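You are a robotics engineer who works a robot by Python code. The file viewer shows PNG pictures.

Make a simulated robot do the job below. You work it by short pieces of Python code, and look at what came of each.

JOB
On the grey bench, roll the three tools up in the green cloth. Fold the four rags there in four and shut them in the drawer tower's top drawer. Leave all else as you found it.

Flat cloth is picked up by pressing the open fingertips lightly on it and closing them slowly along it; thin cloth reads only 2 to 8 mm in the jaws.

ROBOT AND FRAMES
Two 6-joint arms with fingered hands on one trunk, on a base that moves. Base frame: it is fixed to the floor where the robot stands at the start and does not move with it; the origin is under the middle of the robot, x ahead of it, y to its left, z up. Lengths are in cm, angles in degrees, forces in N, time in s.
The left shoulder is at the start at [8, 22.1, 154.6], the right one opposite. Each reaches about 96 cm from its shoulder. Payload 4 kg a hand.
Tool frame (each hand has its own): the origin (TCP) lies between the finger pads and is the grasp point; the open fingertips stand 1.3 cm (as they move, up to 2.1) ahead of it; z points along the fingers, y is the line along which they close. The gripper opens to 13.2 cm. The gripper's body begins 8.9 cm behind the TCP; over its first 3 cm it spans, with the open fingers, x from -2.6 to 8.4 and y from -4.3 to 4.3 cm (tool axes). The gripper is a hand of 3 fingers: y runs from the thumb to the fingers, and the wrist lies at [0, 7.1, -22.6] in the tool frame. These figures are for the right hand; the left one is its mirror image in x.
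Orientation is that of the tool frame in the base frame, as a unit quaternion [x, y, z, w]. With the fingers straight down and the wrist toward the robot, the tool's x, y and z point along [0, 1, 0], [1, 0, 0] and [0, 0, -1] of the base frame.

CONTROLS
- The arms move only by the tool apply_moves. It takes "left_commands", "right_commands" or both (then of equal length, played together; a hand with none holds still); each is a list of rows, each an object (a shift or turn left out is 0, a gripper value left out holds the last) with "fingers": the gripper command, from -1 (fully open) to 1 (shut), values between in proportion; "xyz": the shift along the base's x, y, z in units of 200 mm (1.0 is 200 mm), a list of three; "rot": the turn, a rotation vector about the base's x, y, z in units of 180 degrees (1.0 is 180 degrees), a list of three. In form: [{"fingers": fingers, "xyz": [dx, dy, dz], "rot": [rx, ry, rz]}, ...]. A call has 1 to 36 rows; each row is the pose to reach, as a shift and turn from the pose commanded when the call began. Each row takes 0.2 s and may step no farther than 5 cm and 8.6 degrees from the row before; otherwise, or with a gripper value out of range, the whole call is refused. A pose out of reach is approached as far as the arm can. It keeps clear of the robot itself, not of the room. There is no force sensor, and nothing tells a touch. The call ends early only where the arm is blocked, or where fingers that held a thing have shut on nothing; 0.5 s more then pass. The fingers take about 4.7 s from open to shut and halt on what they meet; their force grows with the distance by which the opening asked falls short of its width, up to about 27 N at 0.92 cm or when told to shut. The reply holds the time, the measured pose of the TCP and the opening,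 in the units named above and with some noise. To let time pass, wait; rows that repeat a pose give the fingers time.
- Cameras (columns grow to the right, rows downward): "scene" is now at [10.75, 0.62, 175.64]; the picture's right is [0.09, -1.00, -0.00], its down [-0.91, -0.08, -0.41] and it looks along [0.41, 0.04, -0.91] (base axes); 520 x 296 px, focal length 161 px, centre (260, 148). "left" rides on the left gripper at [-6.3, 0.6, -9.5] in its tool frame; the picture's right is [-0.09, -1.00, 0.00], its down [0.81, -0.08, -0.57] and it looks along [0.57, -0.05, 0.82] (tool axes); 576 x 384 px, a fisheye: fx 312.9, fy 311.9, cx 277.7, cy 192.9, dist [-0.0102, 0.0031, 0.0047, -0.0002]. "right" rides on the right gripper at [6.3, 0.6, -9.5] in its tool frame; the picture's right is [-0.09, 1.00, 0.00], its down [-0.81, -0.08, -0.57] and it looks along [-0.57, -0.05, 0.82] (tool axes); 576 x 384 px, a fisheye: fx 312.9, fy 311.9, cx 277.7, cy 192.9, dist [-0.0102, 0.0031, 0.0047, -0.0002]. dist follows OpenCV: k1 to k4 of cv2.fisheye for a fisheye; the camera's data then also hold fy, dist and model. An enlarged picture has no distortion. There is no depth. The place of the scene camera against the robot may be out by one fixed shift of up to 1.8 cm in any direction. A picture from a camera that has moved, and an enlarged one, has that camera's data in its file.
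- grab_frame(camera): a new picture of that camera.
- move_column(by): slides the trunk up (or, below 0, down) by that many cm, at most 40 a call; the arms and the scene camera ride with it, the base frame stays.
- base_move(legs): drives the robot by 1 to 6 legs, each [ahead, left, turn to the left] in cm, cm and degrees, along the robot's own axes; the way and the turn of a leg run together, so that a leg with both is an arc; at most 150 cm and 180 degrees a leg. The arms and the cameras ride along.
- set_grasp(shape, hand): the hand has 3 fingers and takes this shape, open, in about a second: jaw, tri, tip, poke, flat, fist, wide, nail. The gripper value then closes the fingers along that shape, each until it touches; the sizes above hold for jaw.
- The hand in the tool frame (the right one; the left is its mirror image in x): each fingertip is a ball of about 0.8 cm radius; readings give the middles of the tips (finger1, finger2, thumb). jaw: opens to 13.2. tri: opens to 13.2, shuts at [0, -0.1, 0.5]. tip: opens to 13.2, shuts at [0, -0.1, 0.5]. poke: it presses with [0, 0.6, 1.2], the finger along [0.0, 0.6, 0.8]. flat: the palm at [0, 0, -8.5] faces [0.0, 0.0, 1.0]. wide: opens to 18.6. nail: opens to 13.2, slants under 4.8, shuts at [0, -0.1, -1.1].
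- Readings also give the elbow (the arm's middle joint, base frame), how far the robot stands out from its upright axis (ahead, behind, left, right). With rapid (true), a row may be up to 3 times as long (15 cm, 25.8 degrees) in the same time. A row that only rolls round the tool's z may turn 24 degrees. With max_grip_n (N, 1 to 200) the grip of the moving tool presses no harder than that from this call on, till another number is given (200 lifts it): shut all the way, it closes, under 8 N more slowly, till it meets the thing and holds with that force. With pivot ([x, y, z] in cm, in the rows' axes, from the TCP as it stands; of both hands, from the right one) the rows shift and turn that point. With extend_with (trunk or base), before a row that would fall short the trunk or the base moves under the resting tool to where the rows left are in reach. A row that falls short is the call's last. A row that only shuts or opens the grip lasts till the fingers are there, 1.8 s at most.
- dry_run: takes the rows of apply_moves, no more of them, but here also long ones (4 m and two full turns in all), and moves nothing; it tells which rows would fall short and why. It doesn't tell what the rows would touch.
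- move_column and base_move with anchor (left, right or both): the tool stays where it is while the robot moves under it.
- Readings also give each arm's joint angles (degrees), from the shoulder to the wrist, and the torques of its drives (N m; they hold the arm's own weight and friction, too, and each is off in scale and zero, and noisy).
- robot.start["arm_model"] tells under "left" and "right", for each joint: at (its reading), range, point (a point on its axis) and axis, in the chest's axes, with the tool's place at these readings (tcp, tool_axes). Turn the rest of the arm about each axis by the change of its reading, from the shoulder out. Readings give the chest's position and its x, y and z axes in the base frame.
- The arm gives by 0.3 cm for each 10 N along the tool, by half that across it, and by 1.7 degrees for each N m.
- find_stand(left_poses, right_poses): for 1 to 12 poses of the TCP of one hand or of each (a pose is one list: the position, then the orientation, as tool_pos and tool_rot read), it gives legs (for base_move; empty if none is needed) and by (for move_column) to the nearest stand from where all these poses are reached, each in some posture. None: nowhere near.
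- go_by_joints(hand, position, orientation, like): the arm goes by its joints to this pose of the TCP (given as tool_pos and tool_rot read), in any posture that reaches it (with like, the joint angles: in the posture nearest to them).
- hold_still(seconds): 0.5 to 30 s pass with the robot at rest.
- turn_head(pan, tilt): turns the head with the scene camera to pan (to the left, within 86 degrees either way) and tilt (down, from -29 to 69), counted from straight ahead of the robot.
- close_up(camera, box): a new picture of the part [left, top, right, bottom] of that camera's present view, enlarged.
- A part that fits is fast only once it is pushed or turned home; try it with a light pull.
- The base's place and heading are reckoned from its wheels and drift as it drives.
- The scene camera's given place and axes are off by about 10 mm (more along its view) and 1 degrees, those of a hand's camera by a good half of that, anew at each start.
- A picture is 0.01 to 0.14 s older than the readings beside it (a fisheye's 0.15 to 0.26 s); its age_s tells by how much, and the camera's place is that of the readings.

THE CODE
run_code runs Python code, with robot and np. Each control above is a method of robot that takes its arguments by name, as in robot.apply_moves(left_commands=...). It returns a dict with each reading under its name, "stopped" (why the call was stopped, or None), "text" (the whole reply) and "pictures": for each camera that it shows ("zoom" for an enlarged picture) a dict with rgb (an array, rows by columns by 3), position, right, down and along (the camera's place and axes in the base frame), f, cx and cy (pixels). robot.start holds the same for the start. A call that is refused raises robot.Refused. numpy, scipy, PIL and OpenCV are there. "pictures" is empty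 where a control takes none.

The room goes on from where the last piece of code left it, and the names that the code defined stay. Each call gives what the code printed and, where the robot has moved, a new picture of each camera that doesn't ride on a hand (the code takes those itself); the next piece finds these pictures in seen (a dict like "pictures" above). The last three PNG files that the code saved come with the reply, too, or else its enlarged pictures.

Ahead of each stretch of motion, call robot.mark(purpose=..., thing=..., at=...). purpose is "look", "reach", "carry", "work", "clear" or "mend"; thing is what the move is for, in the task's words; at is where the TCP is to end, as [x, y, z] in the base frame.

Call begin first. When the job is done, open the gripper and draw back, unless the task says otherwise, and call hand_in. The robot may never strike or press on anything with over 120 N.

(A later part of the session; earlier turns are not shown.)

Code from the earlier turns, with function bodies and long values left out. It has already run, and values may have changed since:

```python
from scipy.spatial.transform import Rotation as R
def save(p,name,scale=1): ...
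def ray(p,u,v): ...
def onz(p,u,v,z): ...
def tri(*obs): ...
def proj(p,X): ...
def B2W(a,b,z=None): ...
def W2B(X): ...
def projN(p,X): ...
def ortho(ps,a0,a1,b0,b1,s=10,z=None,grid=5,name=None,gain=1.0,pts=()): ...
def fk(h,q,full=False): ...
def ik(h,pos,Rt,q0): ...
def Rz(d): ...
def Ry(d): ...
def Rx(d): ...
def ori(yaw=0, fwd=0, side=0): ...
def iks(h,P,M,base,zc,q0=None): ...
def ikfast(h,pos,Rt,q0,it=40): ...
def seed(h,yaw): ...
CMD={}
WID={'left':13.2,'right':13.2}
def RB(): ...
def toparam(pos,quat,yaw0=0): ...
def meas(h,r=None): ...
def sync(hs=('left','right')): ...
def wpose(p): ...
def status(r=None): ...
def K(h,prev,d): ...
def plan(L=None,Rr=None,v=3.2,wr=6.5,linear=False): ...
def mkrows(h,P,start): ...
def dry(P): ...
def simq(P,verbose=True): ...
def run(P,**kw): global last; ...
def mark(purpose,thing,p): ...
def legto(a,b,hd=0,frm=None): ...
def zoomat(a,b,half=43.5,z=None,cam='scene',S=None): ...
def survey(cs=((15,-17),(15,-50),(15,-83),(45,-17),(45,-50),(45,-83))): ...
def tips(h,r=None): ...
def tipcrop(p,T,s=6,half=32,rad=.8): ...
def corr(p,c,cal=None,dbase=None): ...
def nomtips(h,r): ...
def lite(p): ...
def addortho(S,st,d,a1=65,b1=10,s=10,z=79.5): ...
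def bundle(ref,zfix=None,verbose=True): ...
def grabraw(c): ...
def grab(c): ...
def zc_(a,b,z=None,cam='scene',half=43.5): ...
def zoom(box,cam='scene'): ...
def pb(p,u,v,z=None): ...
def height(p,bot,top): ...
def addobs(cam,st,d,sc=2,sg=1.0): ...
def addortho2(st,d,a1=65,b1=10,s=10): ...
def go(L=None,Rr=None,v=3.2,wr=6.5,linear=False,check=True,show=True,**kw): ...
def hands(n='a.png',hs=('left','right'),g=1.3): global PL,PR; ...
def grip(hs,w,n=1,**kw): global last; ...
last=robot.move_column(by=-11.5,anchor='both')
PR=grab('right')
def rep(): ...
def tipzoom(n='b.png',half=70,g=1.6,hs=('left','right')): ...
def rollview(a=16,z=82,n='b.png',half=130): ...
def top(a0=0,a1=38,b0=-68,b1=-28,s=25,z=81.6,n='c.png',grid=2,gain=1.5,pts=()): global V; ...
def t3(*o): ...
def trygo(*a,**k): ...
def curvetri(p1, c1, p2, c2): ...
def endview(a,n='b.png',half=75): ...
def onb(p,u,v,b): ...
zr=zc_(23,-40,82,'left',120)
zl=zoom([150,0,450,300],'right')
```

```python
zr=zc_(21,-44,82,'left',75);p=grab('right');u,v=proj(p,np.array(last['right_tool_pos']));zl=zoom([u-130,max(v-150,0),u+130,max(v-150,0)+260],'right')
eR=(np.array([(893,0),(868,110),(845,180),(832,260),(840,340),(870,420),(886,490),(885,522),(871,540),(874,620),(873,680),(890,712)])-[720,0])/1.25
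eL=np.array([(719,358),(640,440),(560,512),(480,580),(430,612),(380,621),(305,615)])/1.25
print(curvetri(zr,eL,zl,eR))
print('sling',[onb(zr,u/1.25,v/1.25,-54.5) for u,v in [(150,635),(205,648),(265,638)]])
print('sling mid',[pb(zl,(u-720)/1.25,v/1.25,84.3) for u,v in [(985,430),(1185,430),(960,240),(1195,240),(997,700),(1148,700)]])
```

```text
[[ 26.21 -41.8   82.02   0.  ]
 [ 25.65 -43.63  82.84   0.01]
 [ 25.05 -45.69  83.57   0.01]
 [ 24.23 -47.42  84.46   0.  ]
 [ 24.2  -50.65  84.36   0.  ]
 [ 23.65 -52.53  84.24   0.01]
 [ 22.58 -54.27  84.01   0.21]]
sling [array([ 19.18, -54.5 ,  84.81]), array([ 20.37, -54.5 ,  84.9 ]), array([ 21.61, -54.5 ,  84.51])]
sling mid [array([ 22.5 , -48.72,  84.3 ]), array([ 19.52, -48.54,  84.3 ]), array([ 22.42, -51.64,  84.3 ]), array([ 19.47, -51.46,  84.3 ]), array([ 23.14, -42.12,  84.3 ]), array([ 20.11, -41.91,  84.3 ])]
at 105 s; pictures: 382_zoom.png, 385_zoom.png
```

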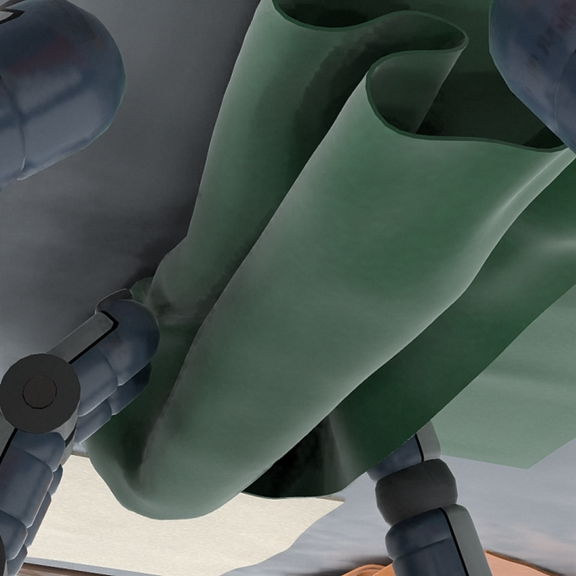

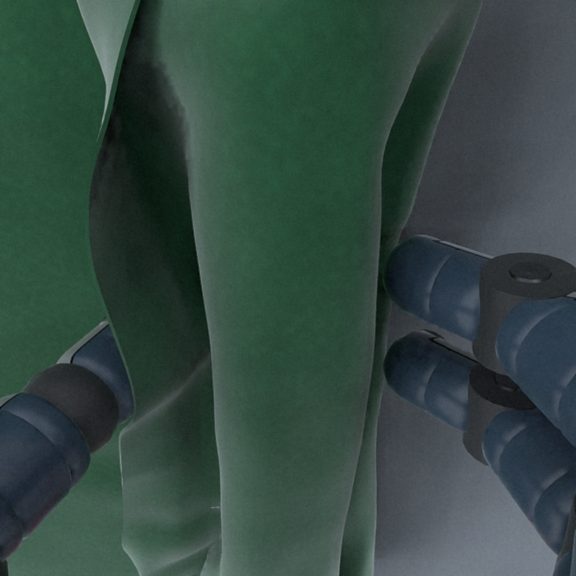

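```python
def tcp_from(tip,which,yaw,fwd,w,side=0):
    y={'thumb':-(w/2+.9),'fingers':w/2+.8}[which];zz={'thumb':.4,'fingers':.5}[which]
    return np.array(tip)-ori(yaw,fwd,side)@np.array([0,y,zz])
def kf(tip,which,yaw,fwd,w,side=0,**k): return dict(p=[*tcp_from(tip,which,yaw,fwd,w,side),yaw,fwd,side],w=w,**k)
ks=[kf([24.35+.35*t,-48,82.8+.3*t],'thumb',182,-55*t,4.8-1.0*max(0,t-.5)*2) for t in np.linspace(.1,1,10)]
mark('mend','the green cloth, take its hem',[24.2,-48,84])
go(None,ks,linear=True,show=False);rep();endview(23);hands()
```

```text
left dz 0.04 z 85.04 w 3.23 [[-1.21, 2.47, 0.6], [1.15, 2.45, 0.62], [0.04, -2.57, 0.52]] [ 0.5  -0.09  8.3   0.38  0.46  0.17]
  right dz 0.05 z 85.67 w 3.84 [[1.26, 2.67, 0.52], [-1.17, 2.8, 0.43], [0.03, -2.73, 0.42]] [-0.03 16.51  6.18  0.13 -0.34  0.16]
at 108 s; pictures: scene, b.png, a.png
```

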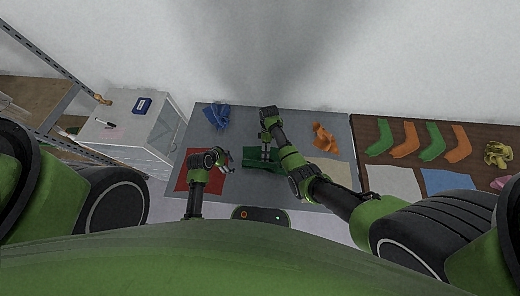

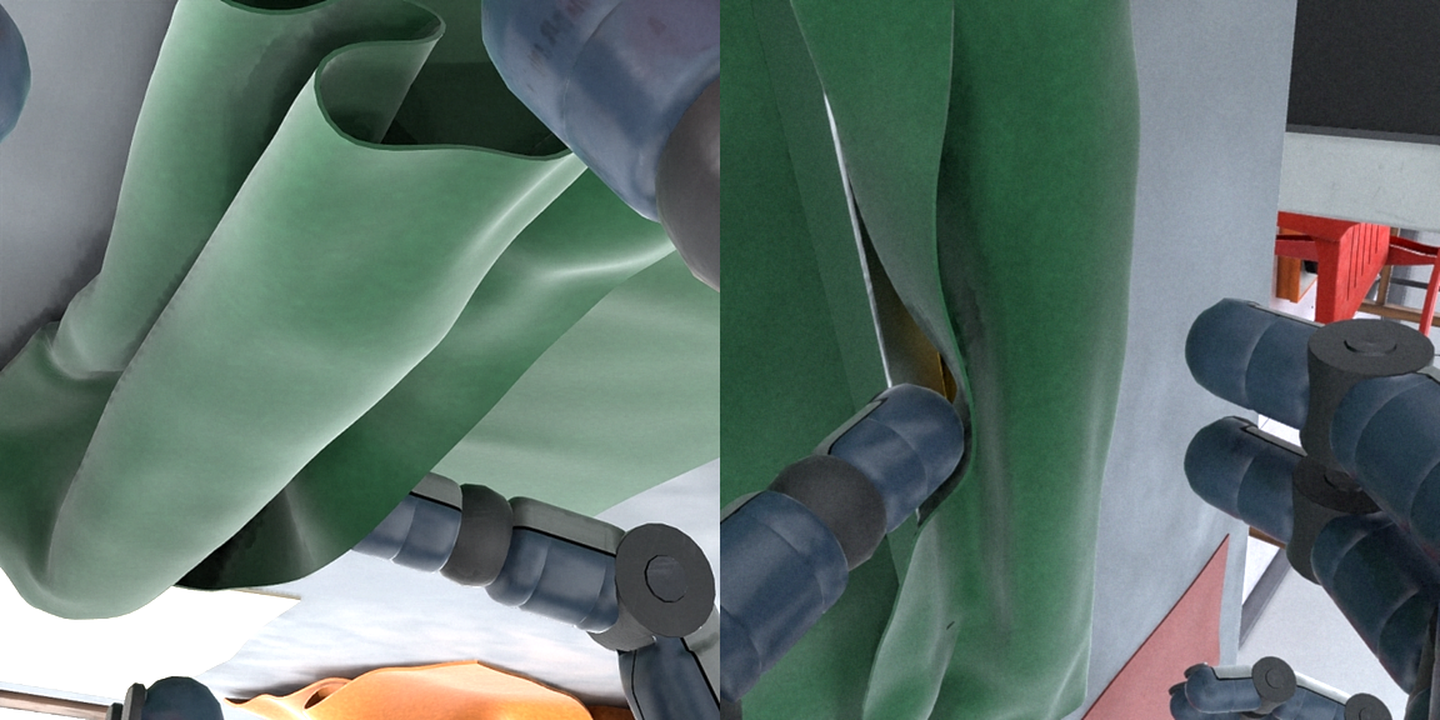

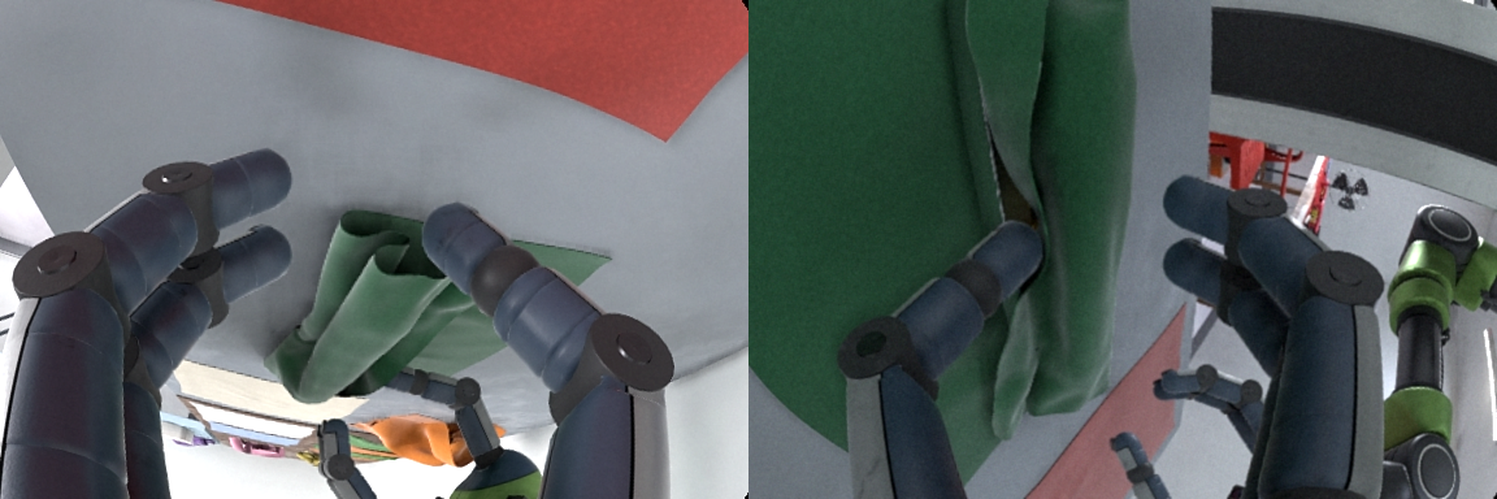

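```python
ks=[kf([24.2,-48,82.8],'thumb',182,-57,3.4,n=2),kf([24.2,-48,82.8],'thumb',182,-57,1.2,n=5),kf([24.2,-48,82.8],'thumb',182,-57,0,n=3),dict(n=2)]
go(None,ks,linear=True,show=False,max_grip_n=200);rep();endview(23);tipzoom('a.png',hs=('right',),half=90)
```

```text
left dz 0.03 z 85.03 w 3.23 [[-1.21, 2.47, 0.6], [1.15, 2.45, 0.62], [0.04, -2.57, 0.52]] [0.28 0.45 8.06 0.35 0.46 0.19]
  right dz 0.06 z 83.83 w 0.0 [[1.23, 0.29, 0.65], [-1.21, 0.37, 0.62], [0.0, -0.32, 0.45]] [ 0.28 16.54  6.46  0.1  -0.45  0.11]
at 111 s; pictures: scene, b.png, a.png
```

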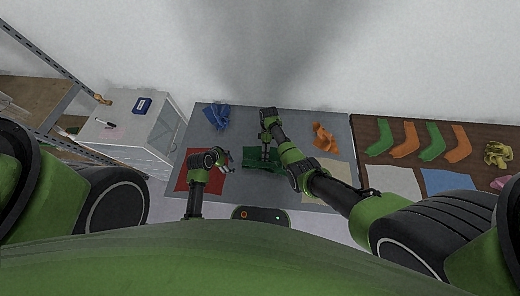

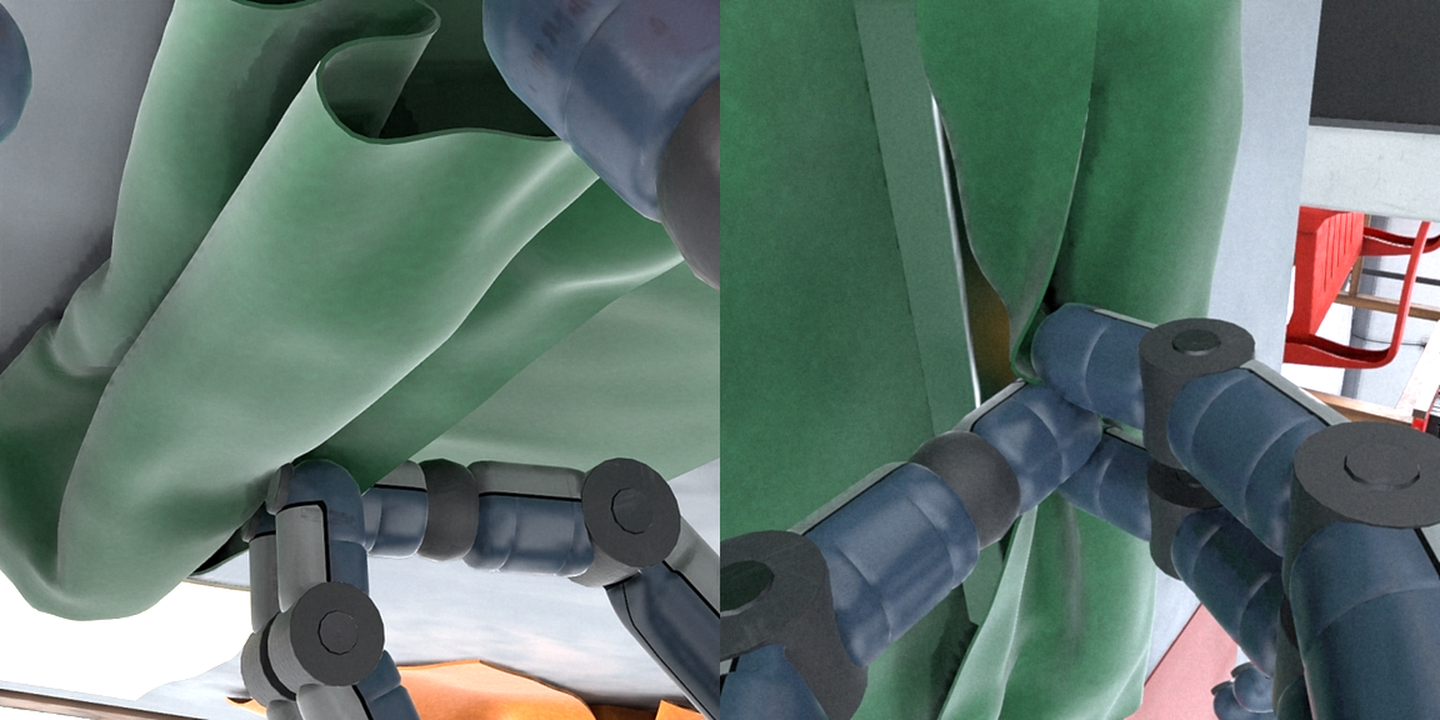

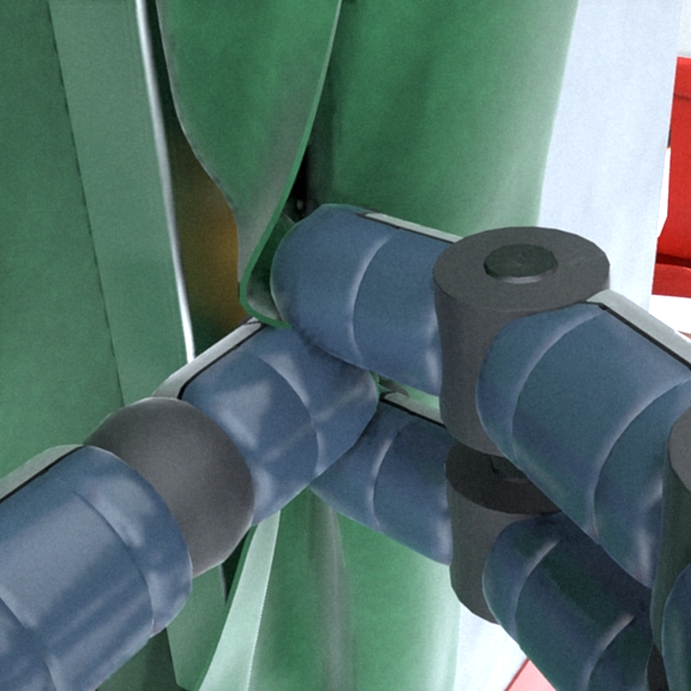

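```python
trygo(None,[dict(da=2.0,dz=1.0,v=.6)],show=False);rep();endview(24);hands()
```

```text
left dz 0.03 z 85.03 w 3.23 [[-1.21, 2.47, 0.6], [1.15, 2.45, 0.62], [0.04, -2.57, 0.52]] [0.39 0.05 8.15 0.36 0.49 0.17]
  right dz 0.06 z 84.83 w 0.0 [[1.23, 0.29, 0.65], [-1.21, 0.37, 0.62], [0.01, -0.32, 0.39]] [ 0.56 17.83  6.69  0.14 -0.51  0.12]
at 113 s; pictures: scene, b.png, a.png
```

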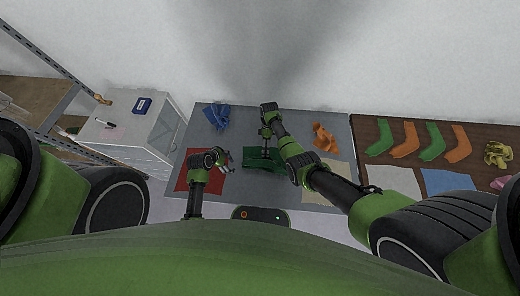

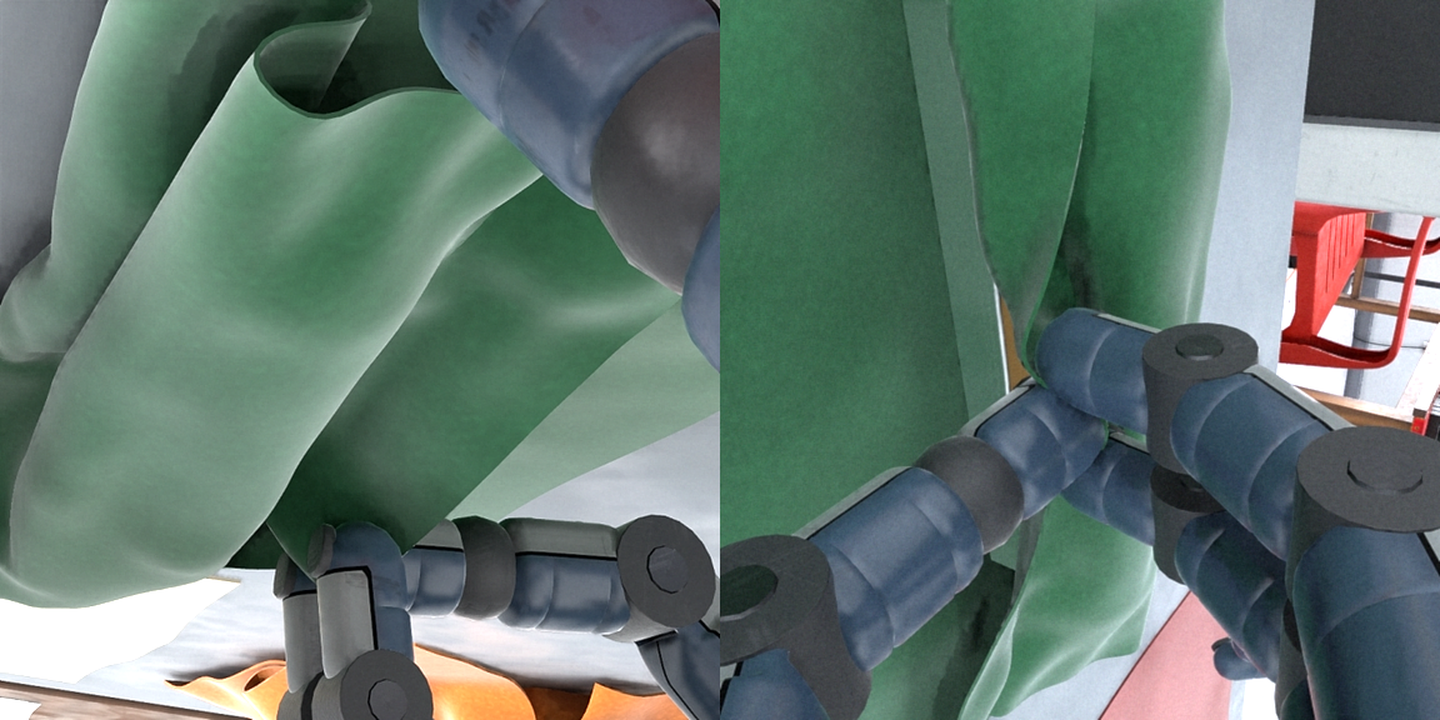

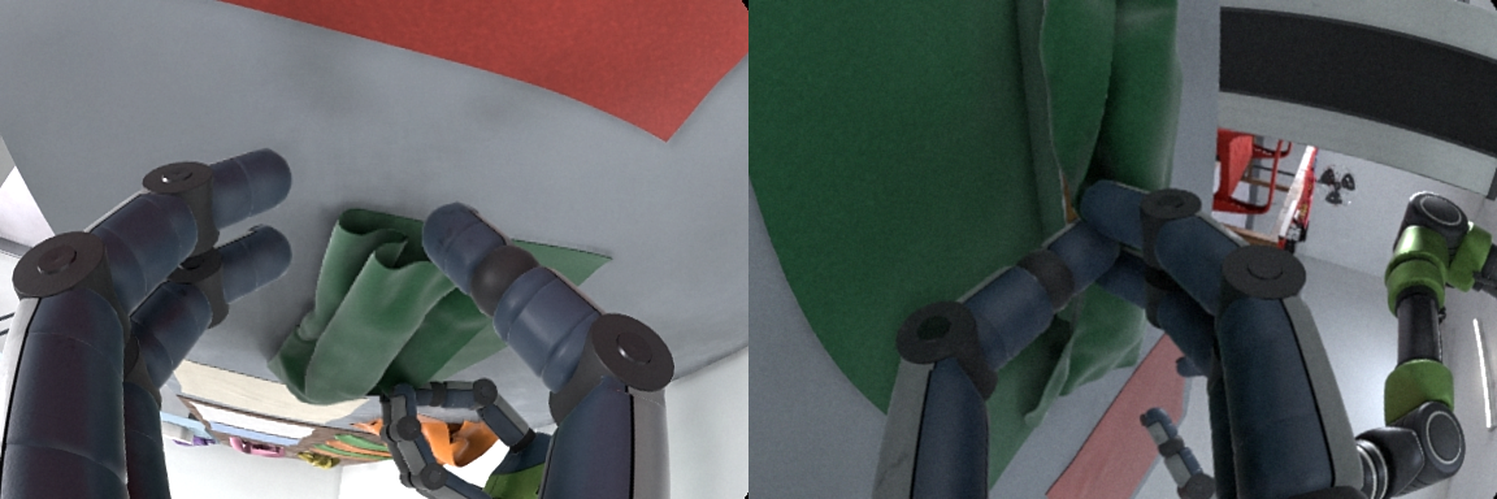

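```python
mark('mend','the green cloth, open the flap',[21,-48,95])
trygo(None,[dict(a=23.5,z=89,fwd=-42),dict(a=21.5,z=95.3,fwd=-20)],v=1.1,wr=5,show=False);rep();endview(22,half=110);hands()
```

```text
left dz 0.04 z 85.04 w 3.23 [[-1.21, 2.47, 0.6], [1.15, 2.45, 0.62], [0.04, -2.57, 0.52]] [ 0.28 -0.09  8.32  0.31  0.5   0.23]
  right dz 0.05 z 95.35 w 0.0 [[1.23, 0.29, 0.65], [-1.21, 0.37, 0.62], [-0.06, -0.39, 0.24]] [ 0.13 10.24  6.99 -0.19  0.04  0.11]
at 116 s; pictures: scene, b.png, a.png
```

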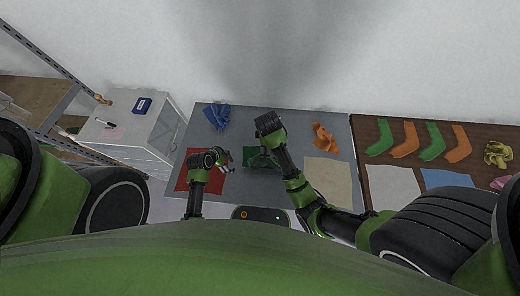

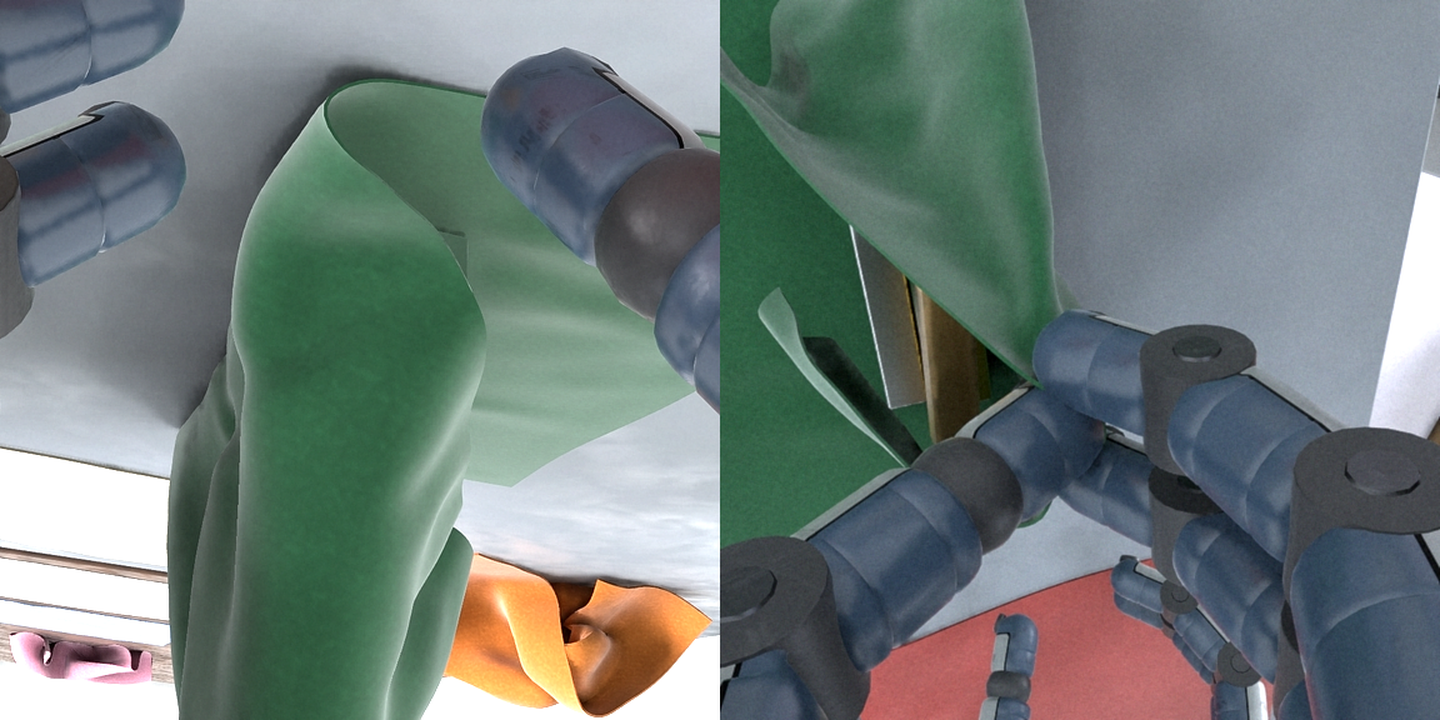

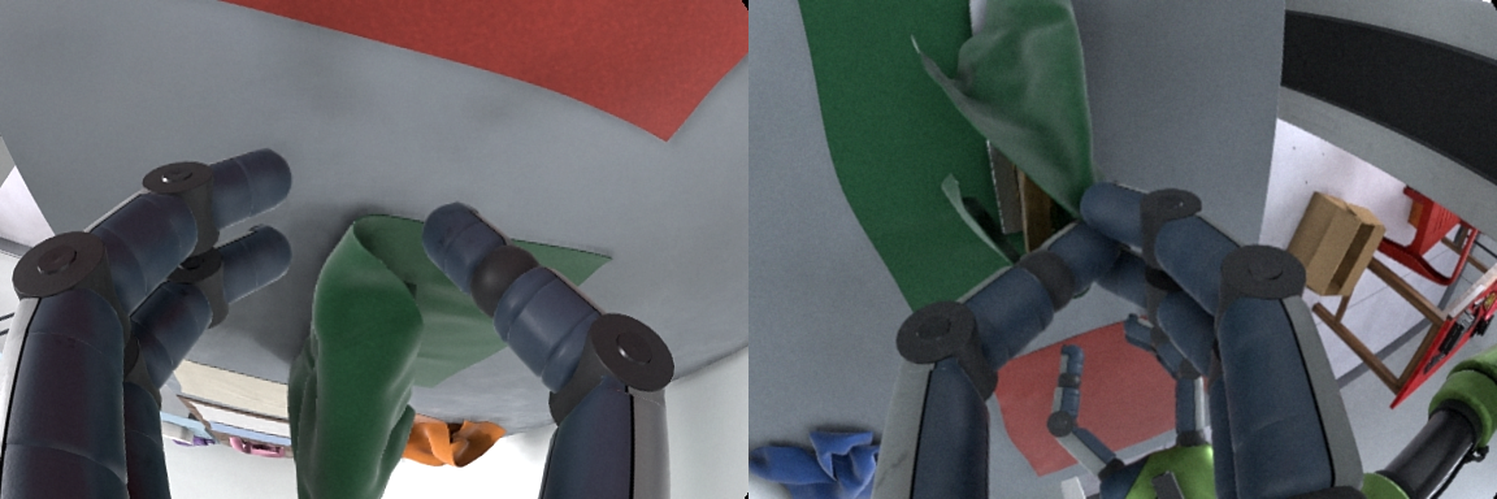

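```python
Rk=[dict(a=12.3,z=93.6,fwd=-3,b=-48.2),dict(a=6.6,z=88.2,fwd=10),dict(a=4.3,z=83.0,fwd=16)]
P=plan(None,Rk,v=2.2);simq(P)
trygo(None,Rk,v=2.2,show=False);rep();_=top(a0=0,a1=36);hands()
```

```text
right rows 12 ik err 0.00 min [ -89.  -25.  113.  -56.  -99. -149.] max [-38.   0. 130. -13. -85. -91.] end [-89. -25. 113. -56. -87. -91.]
  left dz 0.05 z 85.05 w 3.23 [[-1.21, 2.47, 0.6], [1.15, 2.45, 0.62], [0.04, -2.57, 0.52]] [0.28 0.33 7.98 0.37 0.46 0.16]
  right dz 0.05 z 83.05 w 0.0 [[1.23, 0.29, 0.65], [-1.21, 0.37, 0.62], [-0.06, -0.39, 0.24]] [-0.11  0.55  6.74 -0.65 -0.05  0.11]
at 119 s; pictures: scene, c.png, a.png
```

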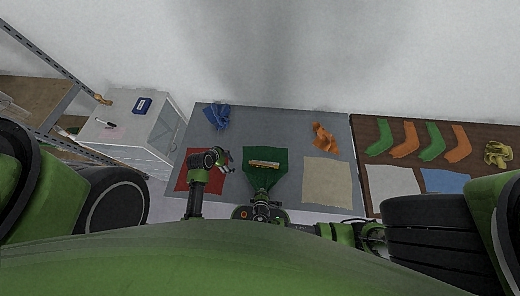

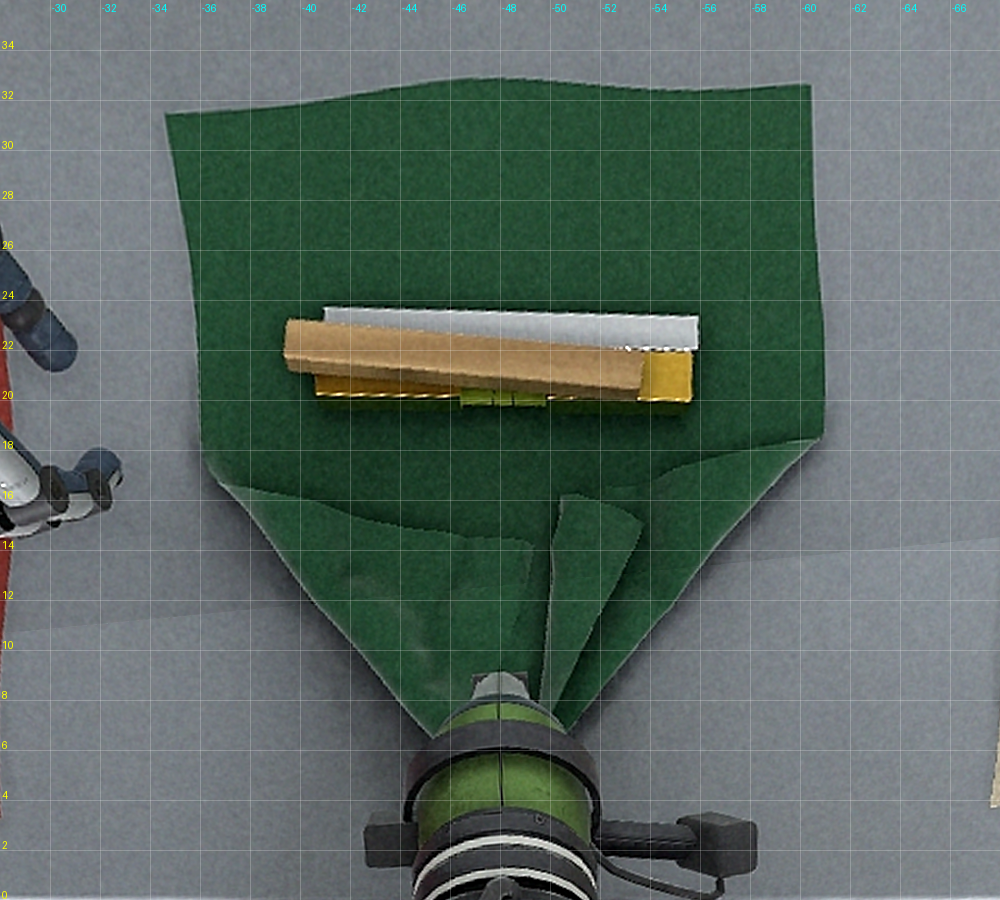

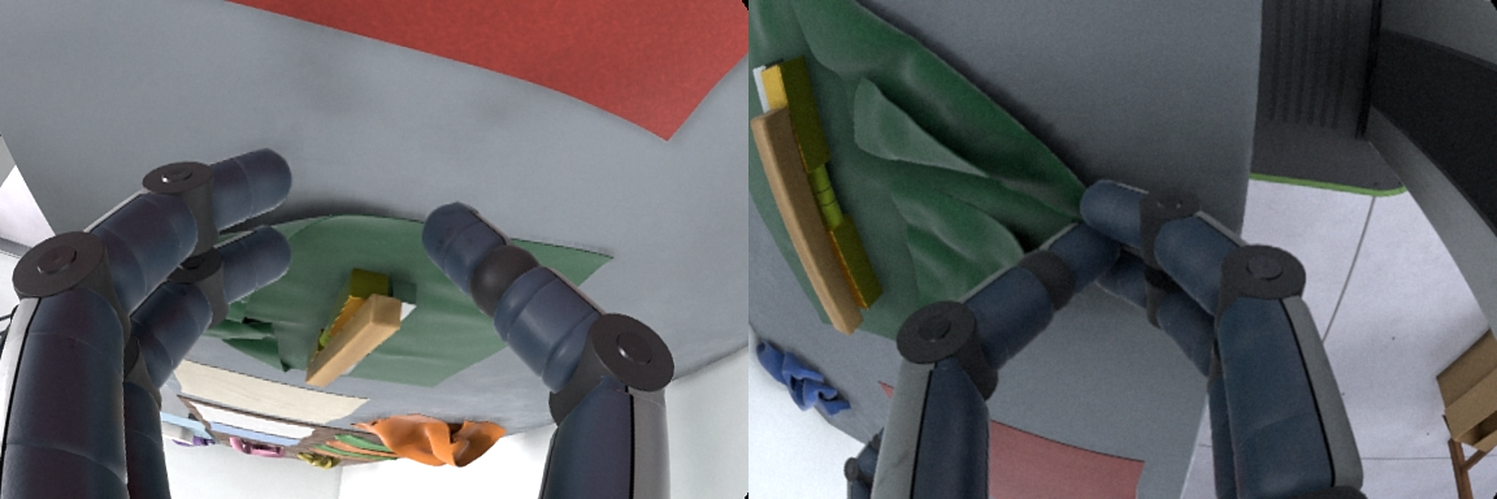

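```python
mark('clear','the green cloth',[8,-60,88])
go(None,[dict(z=82.3,a=4.0,v=.8),dict(w=2.2,n=4)],show=False)
mark('reach','the green cloth, far hem',[31.8,-57,83.5])
Lk=[dict(a=18,b=-28,z=87,yaw=-150,side=-8,fwd=5),dict(a=22,b=-26,z=89,yaw=-80,side=0,fwd=28),dict(a=27,b=-28,z=89,yaw=0,fwd=28),dict(a=30,b=-35,z=87,yaw=70,fwd=6,w=4),dict(a=30.6,b=-38.3,z=84.5,yaw=92,fwd=0)]
Rk=[dict(a=6,b=-54,z=86.5,yaw=170,fwd=12),dict(a=16,b=-68,z=89,yaw=85,fwd=28),dict(a=26,b=-68,z=89,yaw=0,fwd=28),dict(a=31,b=-61,z=87,yaw=-70,fwd=6,w=4),dict(a=31.7,b=-57,z=84.5,yaw=-90,fwd=0)]
P=plan(Lk,Rk,wr=7.3);simq(P);print(dry(P)['text'])
```

```text
left rows 43 ik err 3.25 min [ -20.  -30.   96.  -47. -115. -163.] max [  3.   3. 127.  40. -56. 103.] end [ -7.   3.  96.  39. -90. 103.]
right rows 43 ik err 3.23 min [ -87.  -37.   93.  -55. -115.  -93.] max [ -1.   5. 129.  40. -87. 102.] end [ -9.   5.  93.  40. -91. 102.]
left hand would fall short: row 21, 22, 23, 24, 25, 26, 27, 28, 29, 30, 31, 32, 33, 34, 35, 36 (row 21: joint 5 at its end (1 is at the shoulder); short by 0.3 cm and 4.0 degrees; another posture of the arm reaches the last pose; with extend_with the robot looks for a place from which the rows are in reach)
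right hand would fall short: row 21, 22, 23, 24, 25, 26, 27, 28, 29, 30, 31, 32, 33, 34, 35, 36 (row 21: joint 5 at its end (1 is at the shoulder); short by 0.5 cm and 4.0 degrees; another posture of the arm reaches the last pose; with extend_with the robot looks for a place from which the rows are in reach)
left fingertips at the last pose, as now bent (base frame): [[87.5, -75.7, 83.9], [85.2, -76.5, 83.9], [88.0, -80.9, 84.0]]
right fingertips at the last pose, as now bent (base frame): [[95.7, -97.4, 84.0], [93.4, -98.1, 84.0], [93.3, -94.1, 84.1]]
at 121 s; pictures: scene
```

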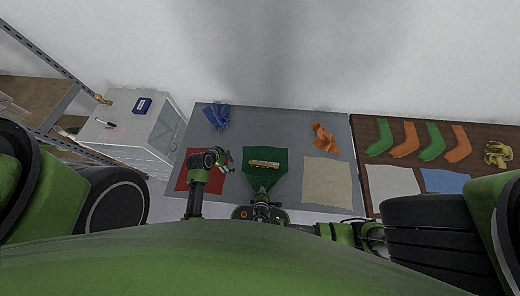

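```python
last=robot.move_column(by=9);sync();status()
_=top(a0=0,a1=36,z=80.25)
Lk=[dict(a=19,b=-28,z=91,yaw=-145,side=-8,fwd=8),dict(a=22,b=-26,z=88,yaw=-80,side=0,fwd=20),dict(a=27,b=-28,z=87,yaw=0,fwd=20),dict(a=30,b=-35,z=86.5,yaw=70,fwd=5,w=4),dict(a=30.6,b=-38.3,z=84.5,yaw=92,fwd=0)]
Rk=[dict(a=7,b=-56,z=90,yaw=160,fwd=14),dict(a=16,b=-68,z=88,yaw=85,fwd=20),dict(a=26,b=-68,z=87,yaw=0,fwd=20),dict(a=31,b=-61,z=86.5,yaw=-70,fwd=5,w=4),dict(a=31.7,b=-57,z=84.5,yaw=-90,fwd=0)]
P=plan(Lk,Rk,wr=7.3);simq(P)
go(Lk,Rk,wr=7.3);hands()
```

```text
left at [  18.42  -31.12   93.96 -169.8     0.14  -21.82] cmd [  18.42  -31.12   93.96 -169.8     0.14  -21.82] w 3.23 q [6, -27, 121, 17, -56, -173]
right at [  3.97 -48.24  91.28 181.98  16.09   0.09] cmd [  3.97 -48.24  91.28 181.98  16.09   0.09] w 2.32 q [-90, -25, 112, -56, -87, -89]
t 122.8 base [-17.04 -48.13] 0.0 chest z 152.07 stopped None
left rows 41 ik err 0.01 min [ -17.  -29.   79.  -46. -110. -160.] max [  2.   4. 121.  40. -51.  93.] end [ -7.   4.  79.  40. -79.  93.]
right rows 41 ik err 0.00 min [ -87.  -33.   76.  -55. -110.  -86.] max [ -1.   7. 115.  41. -79.  92.] end [ -9.   7.  76.  41. -79.  92.]
left hand would fall short: row 26, 27, 28, 29, 30, 31, 32, 33, 34, 35, 36 (row 26: joint 6 at its end (1 is at the shoulder); short by 0.5 cm and 177.0 degrees; another posture of the arm reaches the last pose; with extend_with the robot looks for a place from which the rows are in reach)
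right hand would fall short: row 24, 25, 26, 27, 28, 29, 30, 31, 32, 33, 34, 35, 36 (row 24: joint 6 at its end (1 is at the shoulder); short by 0.4 cm and 177.0 degrees; another posture of the arm reaches the last pose; with extend_with the robot looks for a place from which the rows are in reach)
left fingertips at the last pose, as now bent (base frame): [[87.6, -75.7, 84.0], [85.3, -76.5, 84.0], [88.2, -80.9, 84.1]]
right fingertips at the last pose, as now bent (base frame): [[95.7, -97.4, 84.1], [93.4, -98.1, 84.1], [93.4, -94.0, 84.2]]
left rows 41 ik err 0.01 min [ -17.  -29.   79.  -46. -110. -160.] max [  2.   4. 121.  40. -51.  93.] end [ -7.   4.  79.  40. -79.  93.]
right rows 41 ik err 0.00 min [ -87.  -33.   76.  -55. -110.  -86.] max [ -1.   7. 115.  41. -79.  92.] end [ -9.   7.  76.  41. -79.  92.]
Traceback (most recent call last):
  File "code67", line 6, in <module>
    go(Lk,Rk,wr=7.3);hands()
    ~~^^^^^^^^^^^^^^
  File "code22", line 6, in go
    if 'fall short' in t: print(t);simq(P);raise Exception('not reachable')
                                           ^^^^^^^^^^^^^^^^^^^^^^^^^^^^^^^^
Exception: not reachable
at 123 s; pictures: scene, c.png
```

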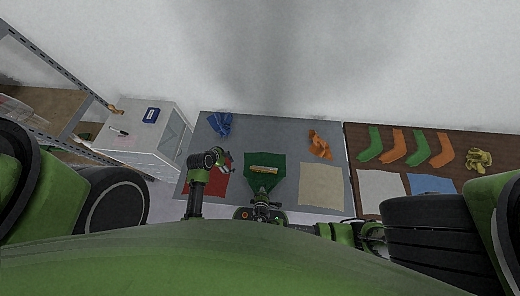

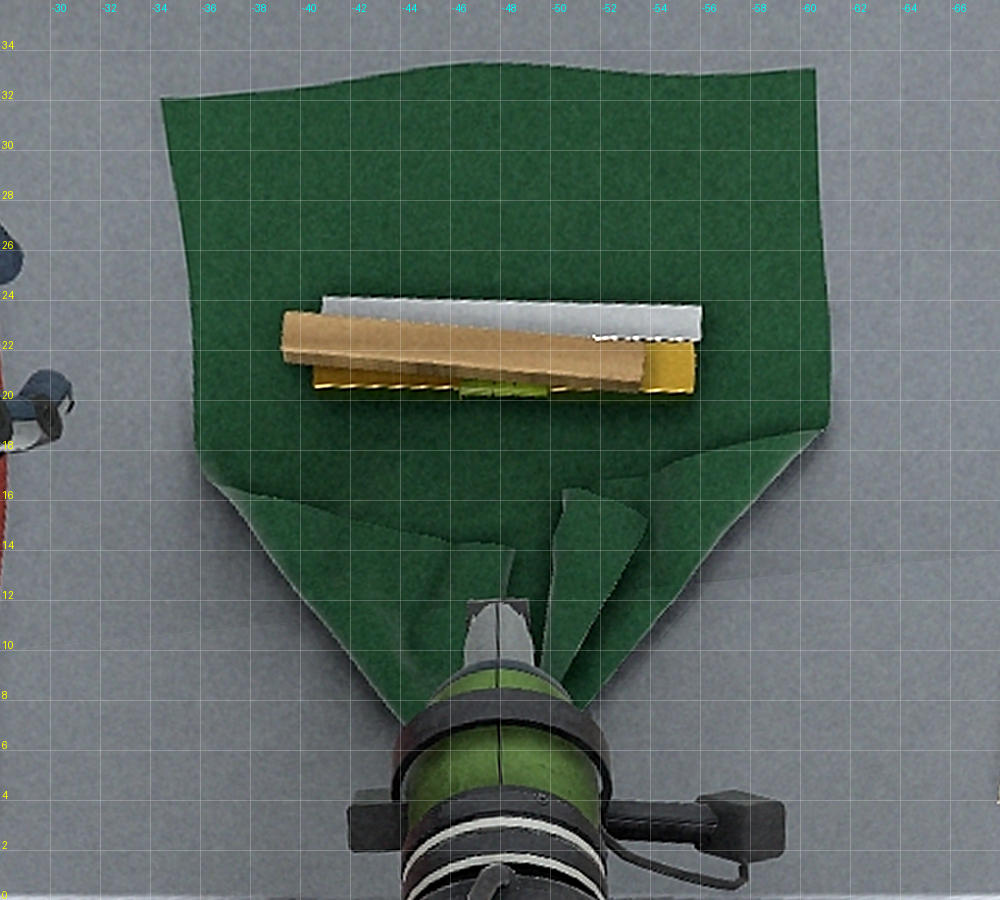

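```python
def chunks(P):
    n=len(next(iter(P.values())));m=int(np.ceil(n/36))
    for h in P: m=max(m,int(np.ceil(np.abs(P[h][:,3]-CMD[h][3]).max()/150)))
    return np.linspace(0,n,m+1).round().astype(int)
def run(P,**kw):
    global last
    cuts=chunks(P)
    for i,j in zip(cuts[:-1],cuts[1:]):
        last=robot.apply_moves(**{h+'_commands':mkrows(h,P[h][i:j],CMD[h]) for h in P},**kw)
        for h in P: CMD[h]=P[h][j-1,:6].copy();WID[h]=P[h][j-1,6]
        if last['stopped']:
            print('STOPPED',last['stopped']);sync();return False
    return True
def dry(P):
    n=len(next(iter(P.values())))
    for h in P:
        big=[i for i in range(n) if np.degrees(R.from_matrix(ori(*P[h][i,3:6])@ori(*CMD[h][3:6]).T).magnitude())>165]
        if big: n=big[0]
    idx=np.unique(np.linspace(0,n-1,min(n,36)).round().astype(int))
    return robot.dry_run(**{h+'_commands':mkrows(h,P[h][idx],CMD[h]) for h in P})
Lk[-1].update(a=31.0,b=-38.25,yaw=93,z=83);Rk[-1].update(a=31.7,b=-56.95,z=83)
go(Lk,Rk,wr=7.3);hands()
```

```text
left at [ 31.02 -38.32  83.06  93.02   0.     0.  ] cmd [ 31.   -38.25  83.    93.     0.     0.  ] w 3.71 q [-7, 4, 76, 41, -76, 92]
right at [ 31.75 -56.94  83.04 -89.88   0.     0.  ] cmd [ 31.7  -56.95  83.   -90.     0.     0.09] w 3.98 q [-9, 7, 74, 41, -77, 90]
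t 132.6 base [-17.04 -48.13] 0.0 chest z 152.05 stopped None
at 133 s; pictures: scene, a.png
```

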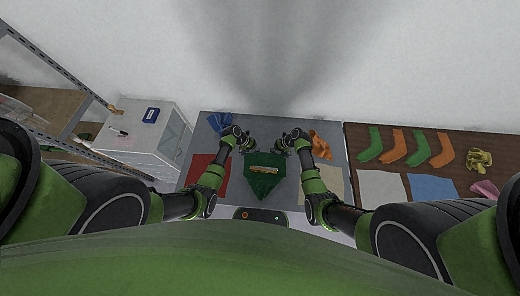

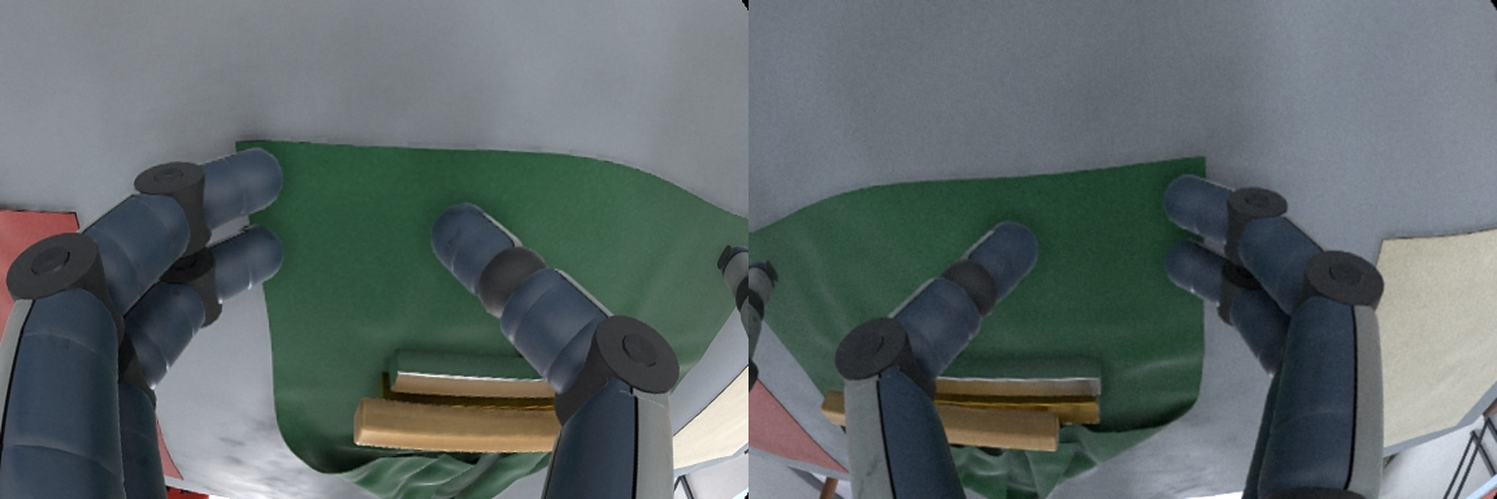

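```python
print('corner L',pb(PL,236/1.3,141/1.3,80.25),'R',pb(PR,(1205-749)/1.3,156/1.3,80.25))
ZC=81.5
def leanto(yaw,ang): return dict(fwd=ang*np.cos(np.radians(yaw)),side=ang*np.sin(np.radians(yaw)))
def press(hs,z=None,depth=.4,extra=None):
    z=ZC if z is None else z;ks={}
    for h in hs: ks[h]=[dict(z=z-depth,v=.7,**leanto(CMD[h][3],1.7),**((extra or {}).get(h,{})))]
    go(ks.get('left'),ks.get('right'),show=False,check=False);rep()
def pinch(hs,frac=1.0,sink=.12,wend=0,lean=4.5):
    ks={};w0=max(WID[h] for h in hs);n=int(np.ceil((w0-1.0)/.32))
    for h in hs:
        yaw=CMD[h][3];u=np.array([np.cos(np.radians(yaw)),np.sin(np.radians(yaw))]);d1=-u*frac*(WID[h]-1.0)/2;d2=-u*frac*.3
        ks[h]=[dict(da=d1[0],db=d1[1],dz=-sink,w=1.0,n=n,**leanto(yaw,lean)),dict(da=d2[0],db=d2[1],w=wend,n=3),dict(n=1)]
    go(ks.get('left'),ks.get('right'),show=False,check=False,linear=True);rep()
mark('work','the green cloth, pinch the far hem',[31.7,-55,81.1])
press(('left','right'),extra={'left':dict(a=30.9),'right':dict(a=31.7)})
pinch(('left','right'));tipzoom('b.png',half=90);hands()
```

```text
corner L [ 32.03 -34.44  80.25] R [ 33.41 -60.36  80.25]
  left dz 0.42 z 81.52 w 3.83 [[-1.14, 2.71, 0.61], [1.29, 2.72, 0.58], [0.02, -2.96, 0.44]] [ 1.01  8.64  4.77 -0.12  0.1   0.02]
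  right dz 0.43 z 81.53 w 4.03 [[1.17, 2.8, 0.49], [-1.25, 2.85, 0.49], [0.05, -2.74, 0.3]] [ 0.41  7.11  3.68 -0.52  0.07  0.12]
  left dz 0.18 z 81.16 w 0.33 [[-1.17, 0.42, 0.29], [1.19, 0.21, 0.25], [0.0, 0.05, -0.1]] [-0.24  9.95  5.8   0.54  0.07  0.12]
  right dz 0.24 z 81.22 w 0.6 [[1.25, 0.34, 0.31], [-1.14, 0.47, 0.36], [0.04, -0.39, 0.04]] [-0.15  9.19  5.01  0.46  0.16  0.02]
at 137 s; pictures: scene, b.png, a.png
```

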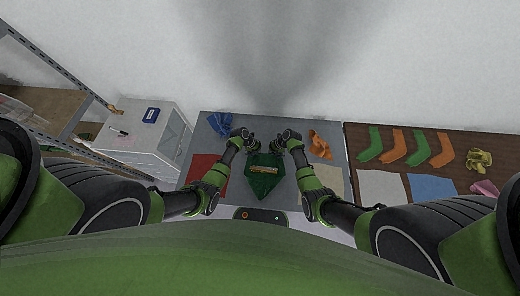

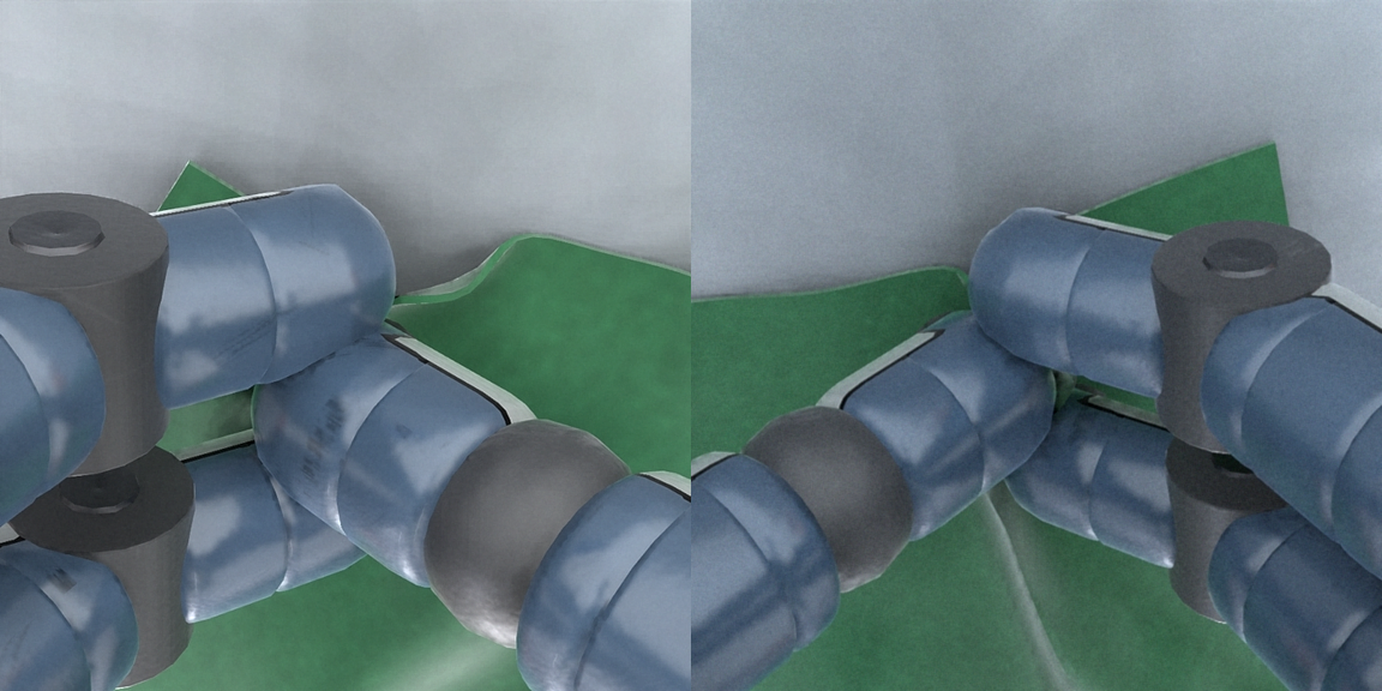

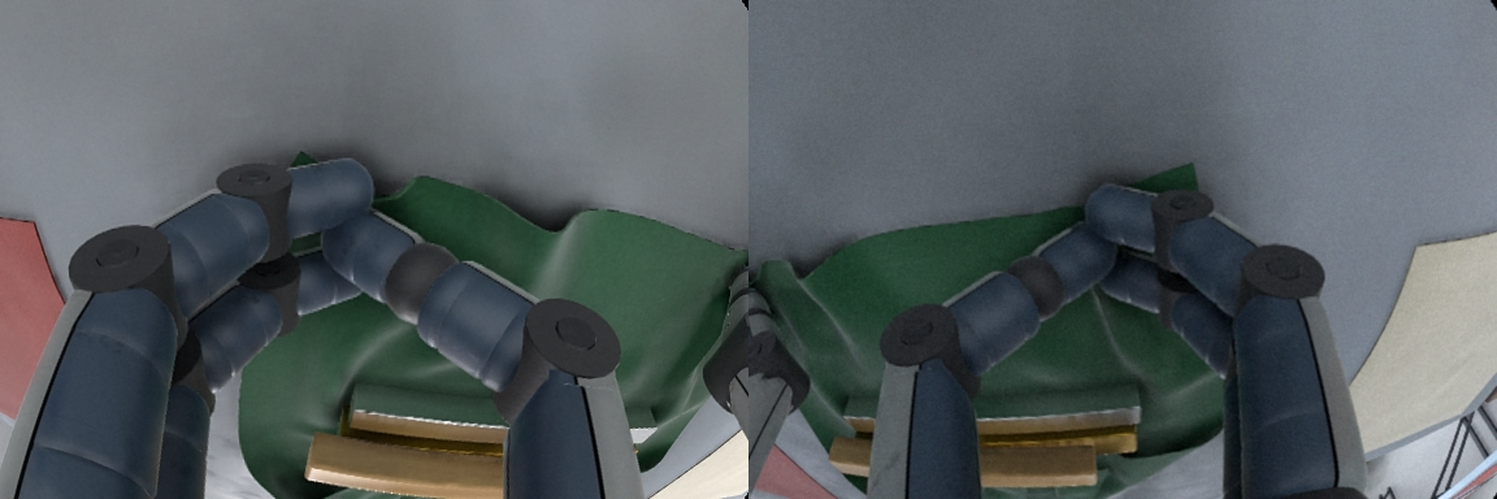

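```python
mark('work','the green cloth, lay the far hem over the tools',[19,-56,82.6])
trygo([dict(da=-.8,db=1.3,z=84,side=0,fwd=3,v=.8)],[dict(da=-.8,db=-.3,z=84,side=0,fwd=3,v=.8)],show=False)
rep();tipzoom('b.png',half=90);hands()
```

```text
left dz 0.07 z 84.07 w 0.2 [[-1.22, 0.4, 0.33], [1.19, 0.21, 0.25], [0.0, 0.05, -0.1]] [0.73 9.08 7.82 0.58 0.   0.08]
  right dz 0.05 z 84.05 w 0.44 [[1.25, 0.34, 0.31], [-1.14, 0.47, 0.36], [0.04, -0.39, 0.04]] [ 0.55 10.81  6.92  0.47  0.13  0.09]
at 140 s; pictures: scene, b.png, a.png
```

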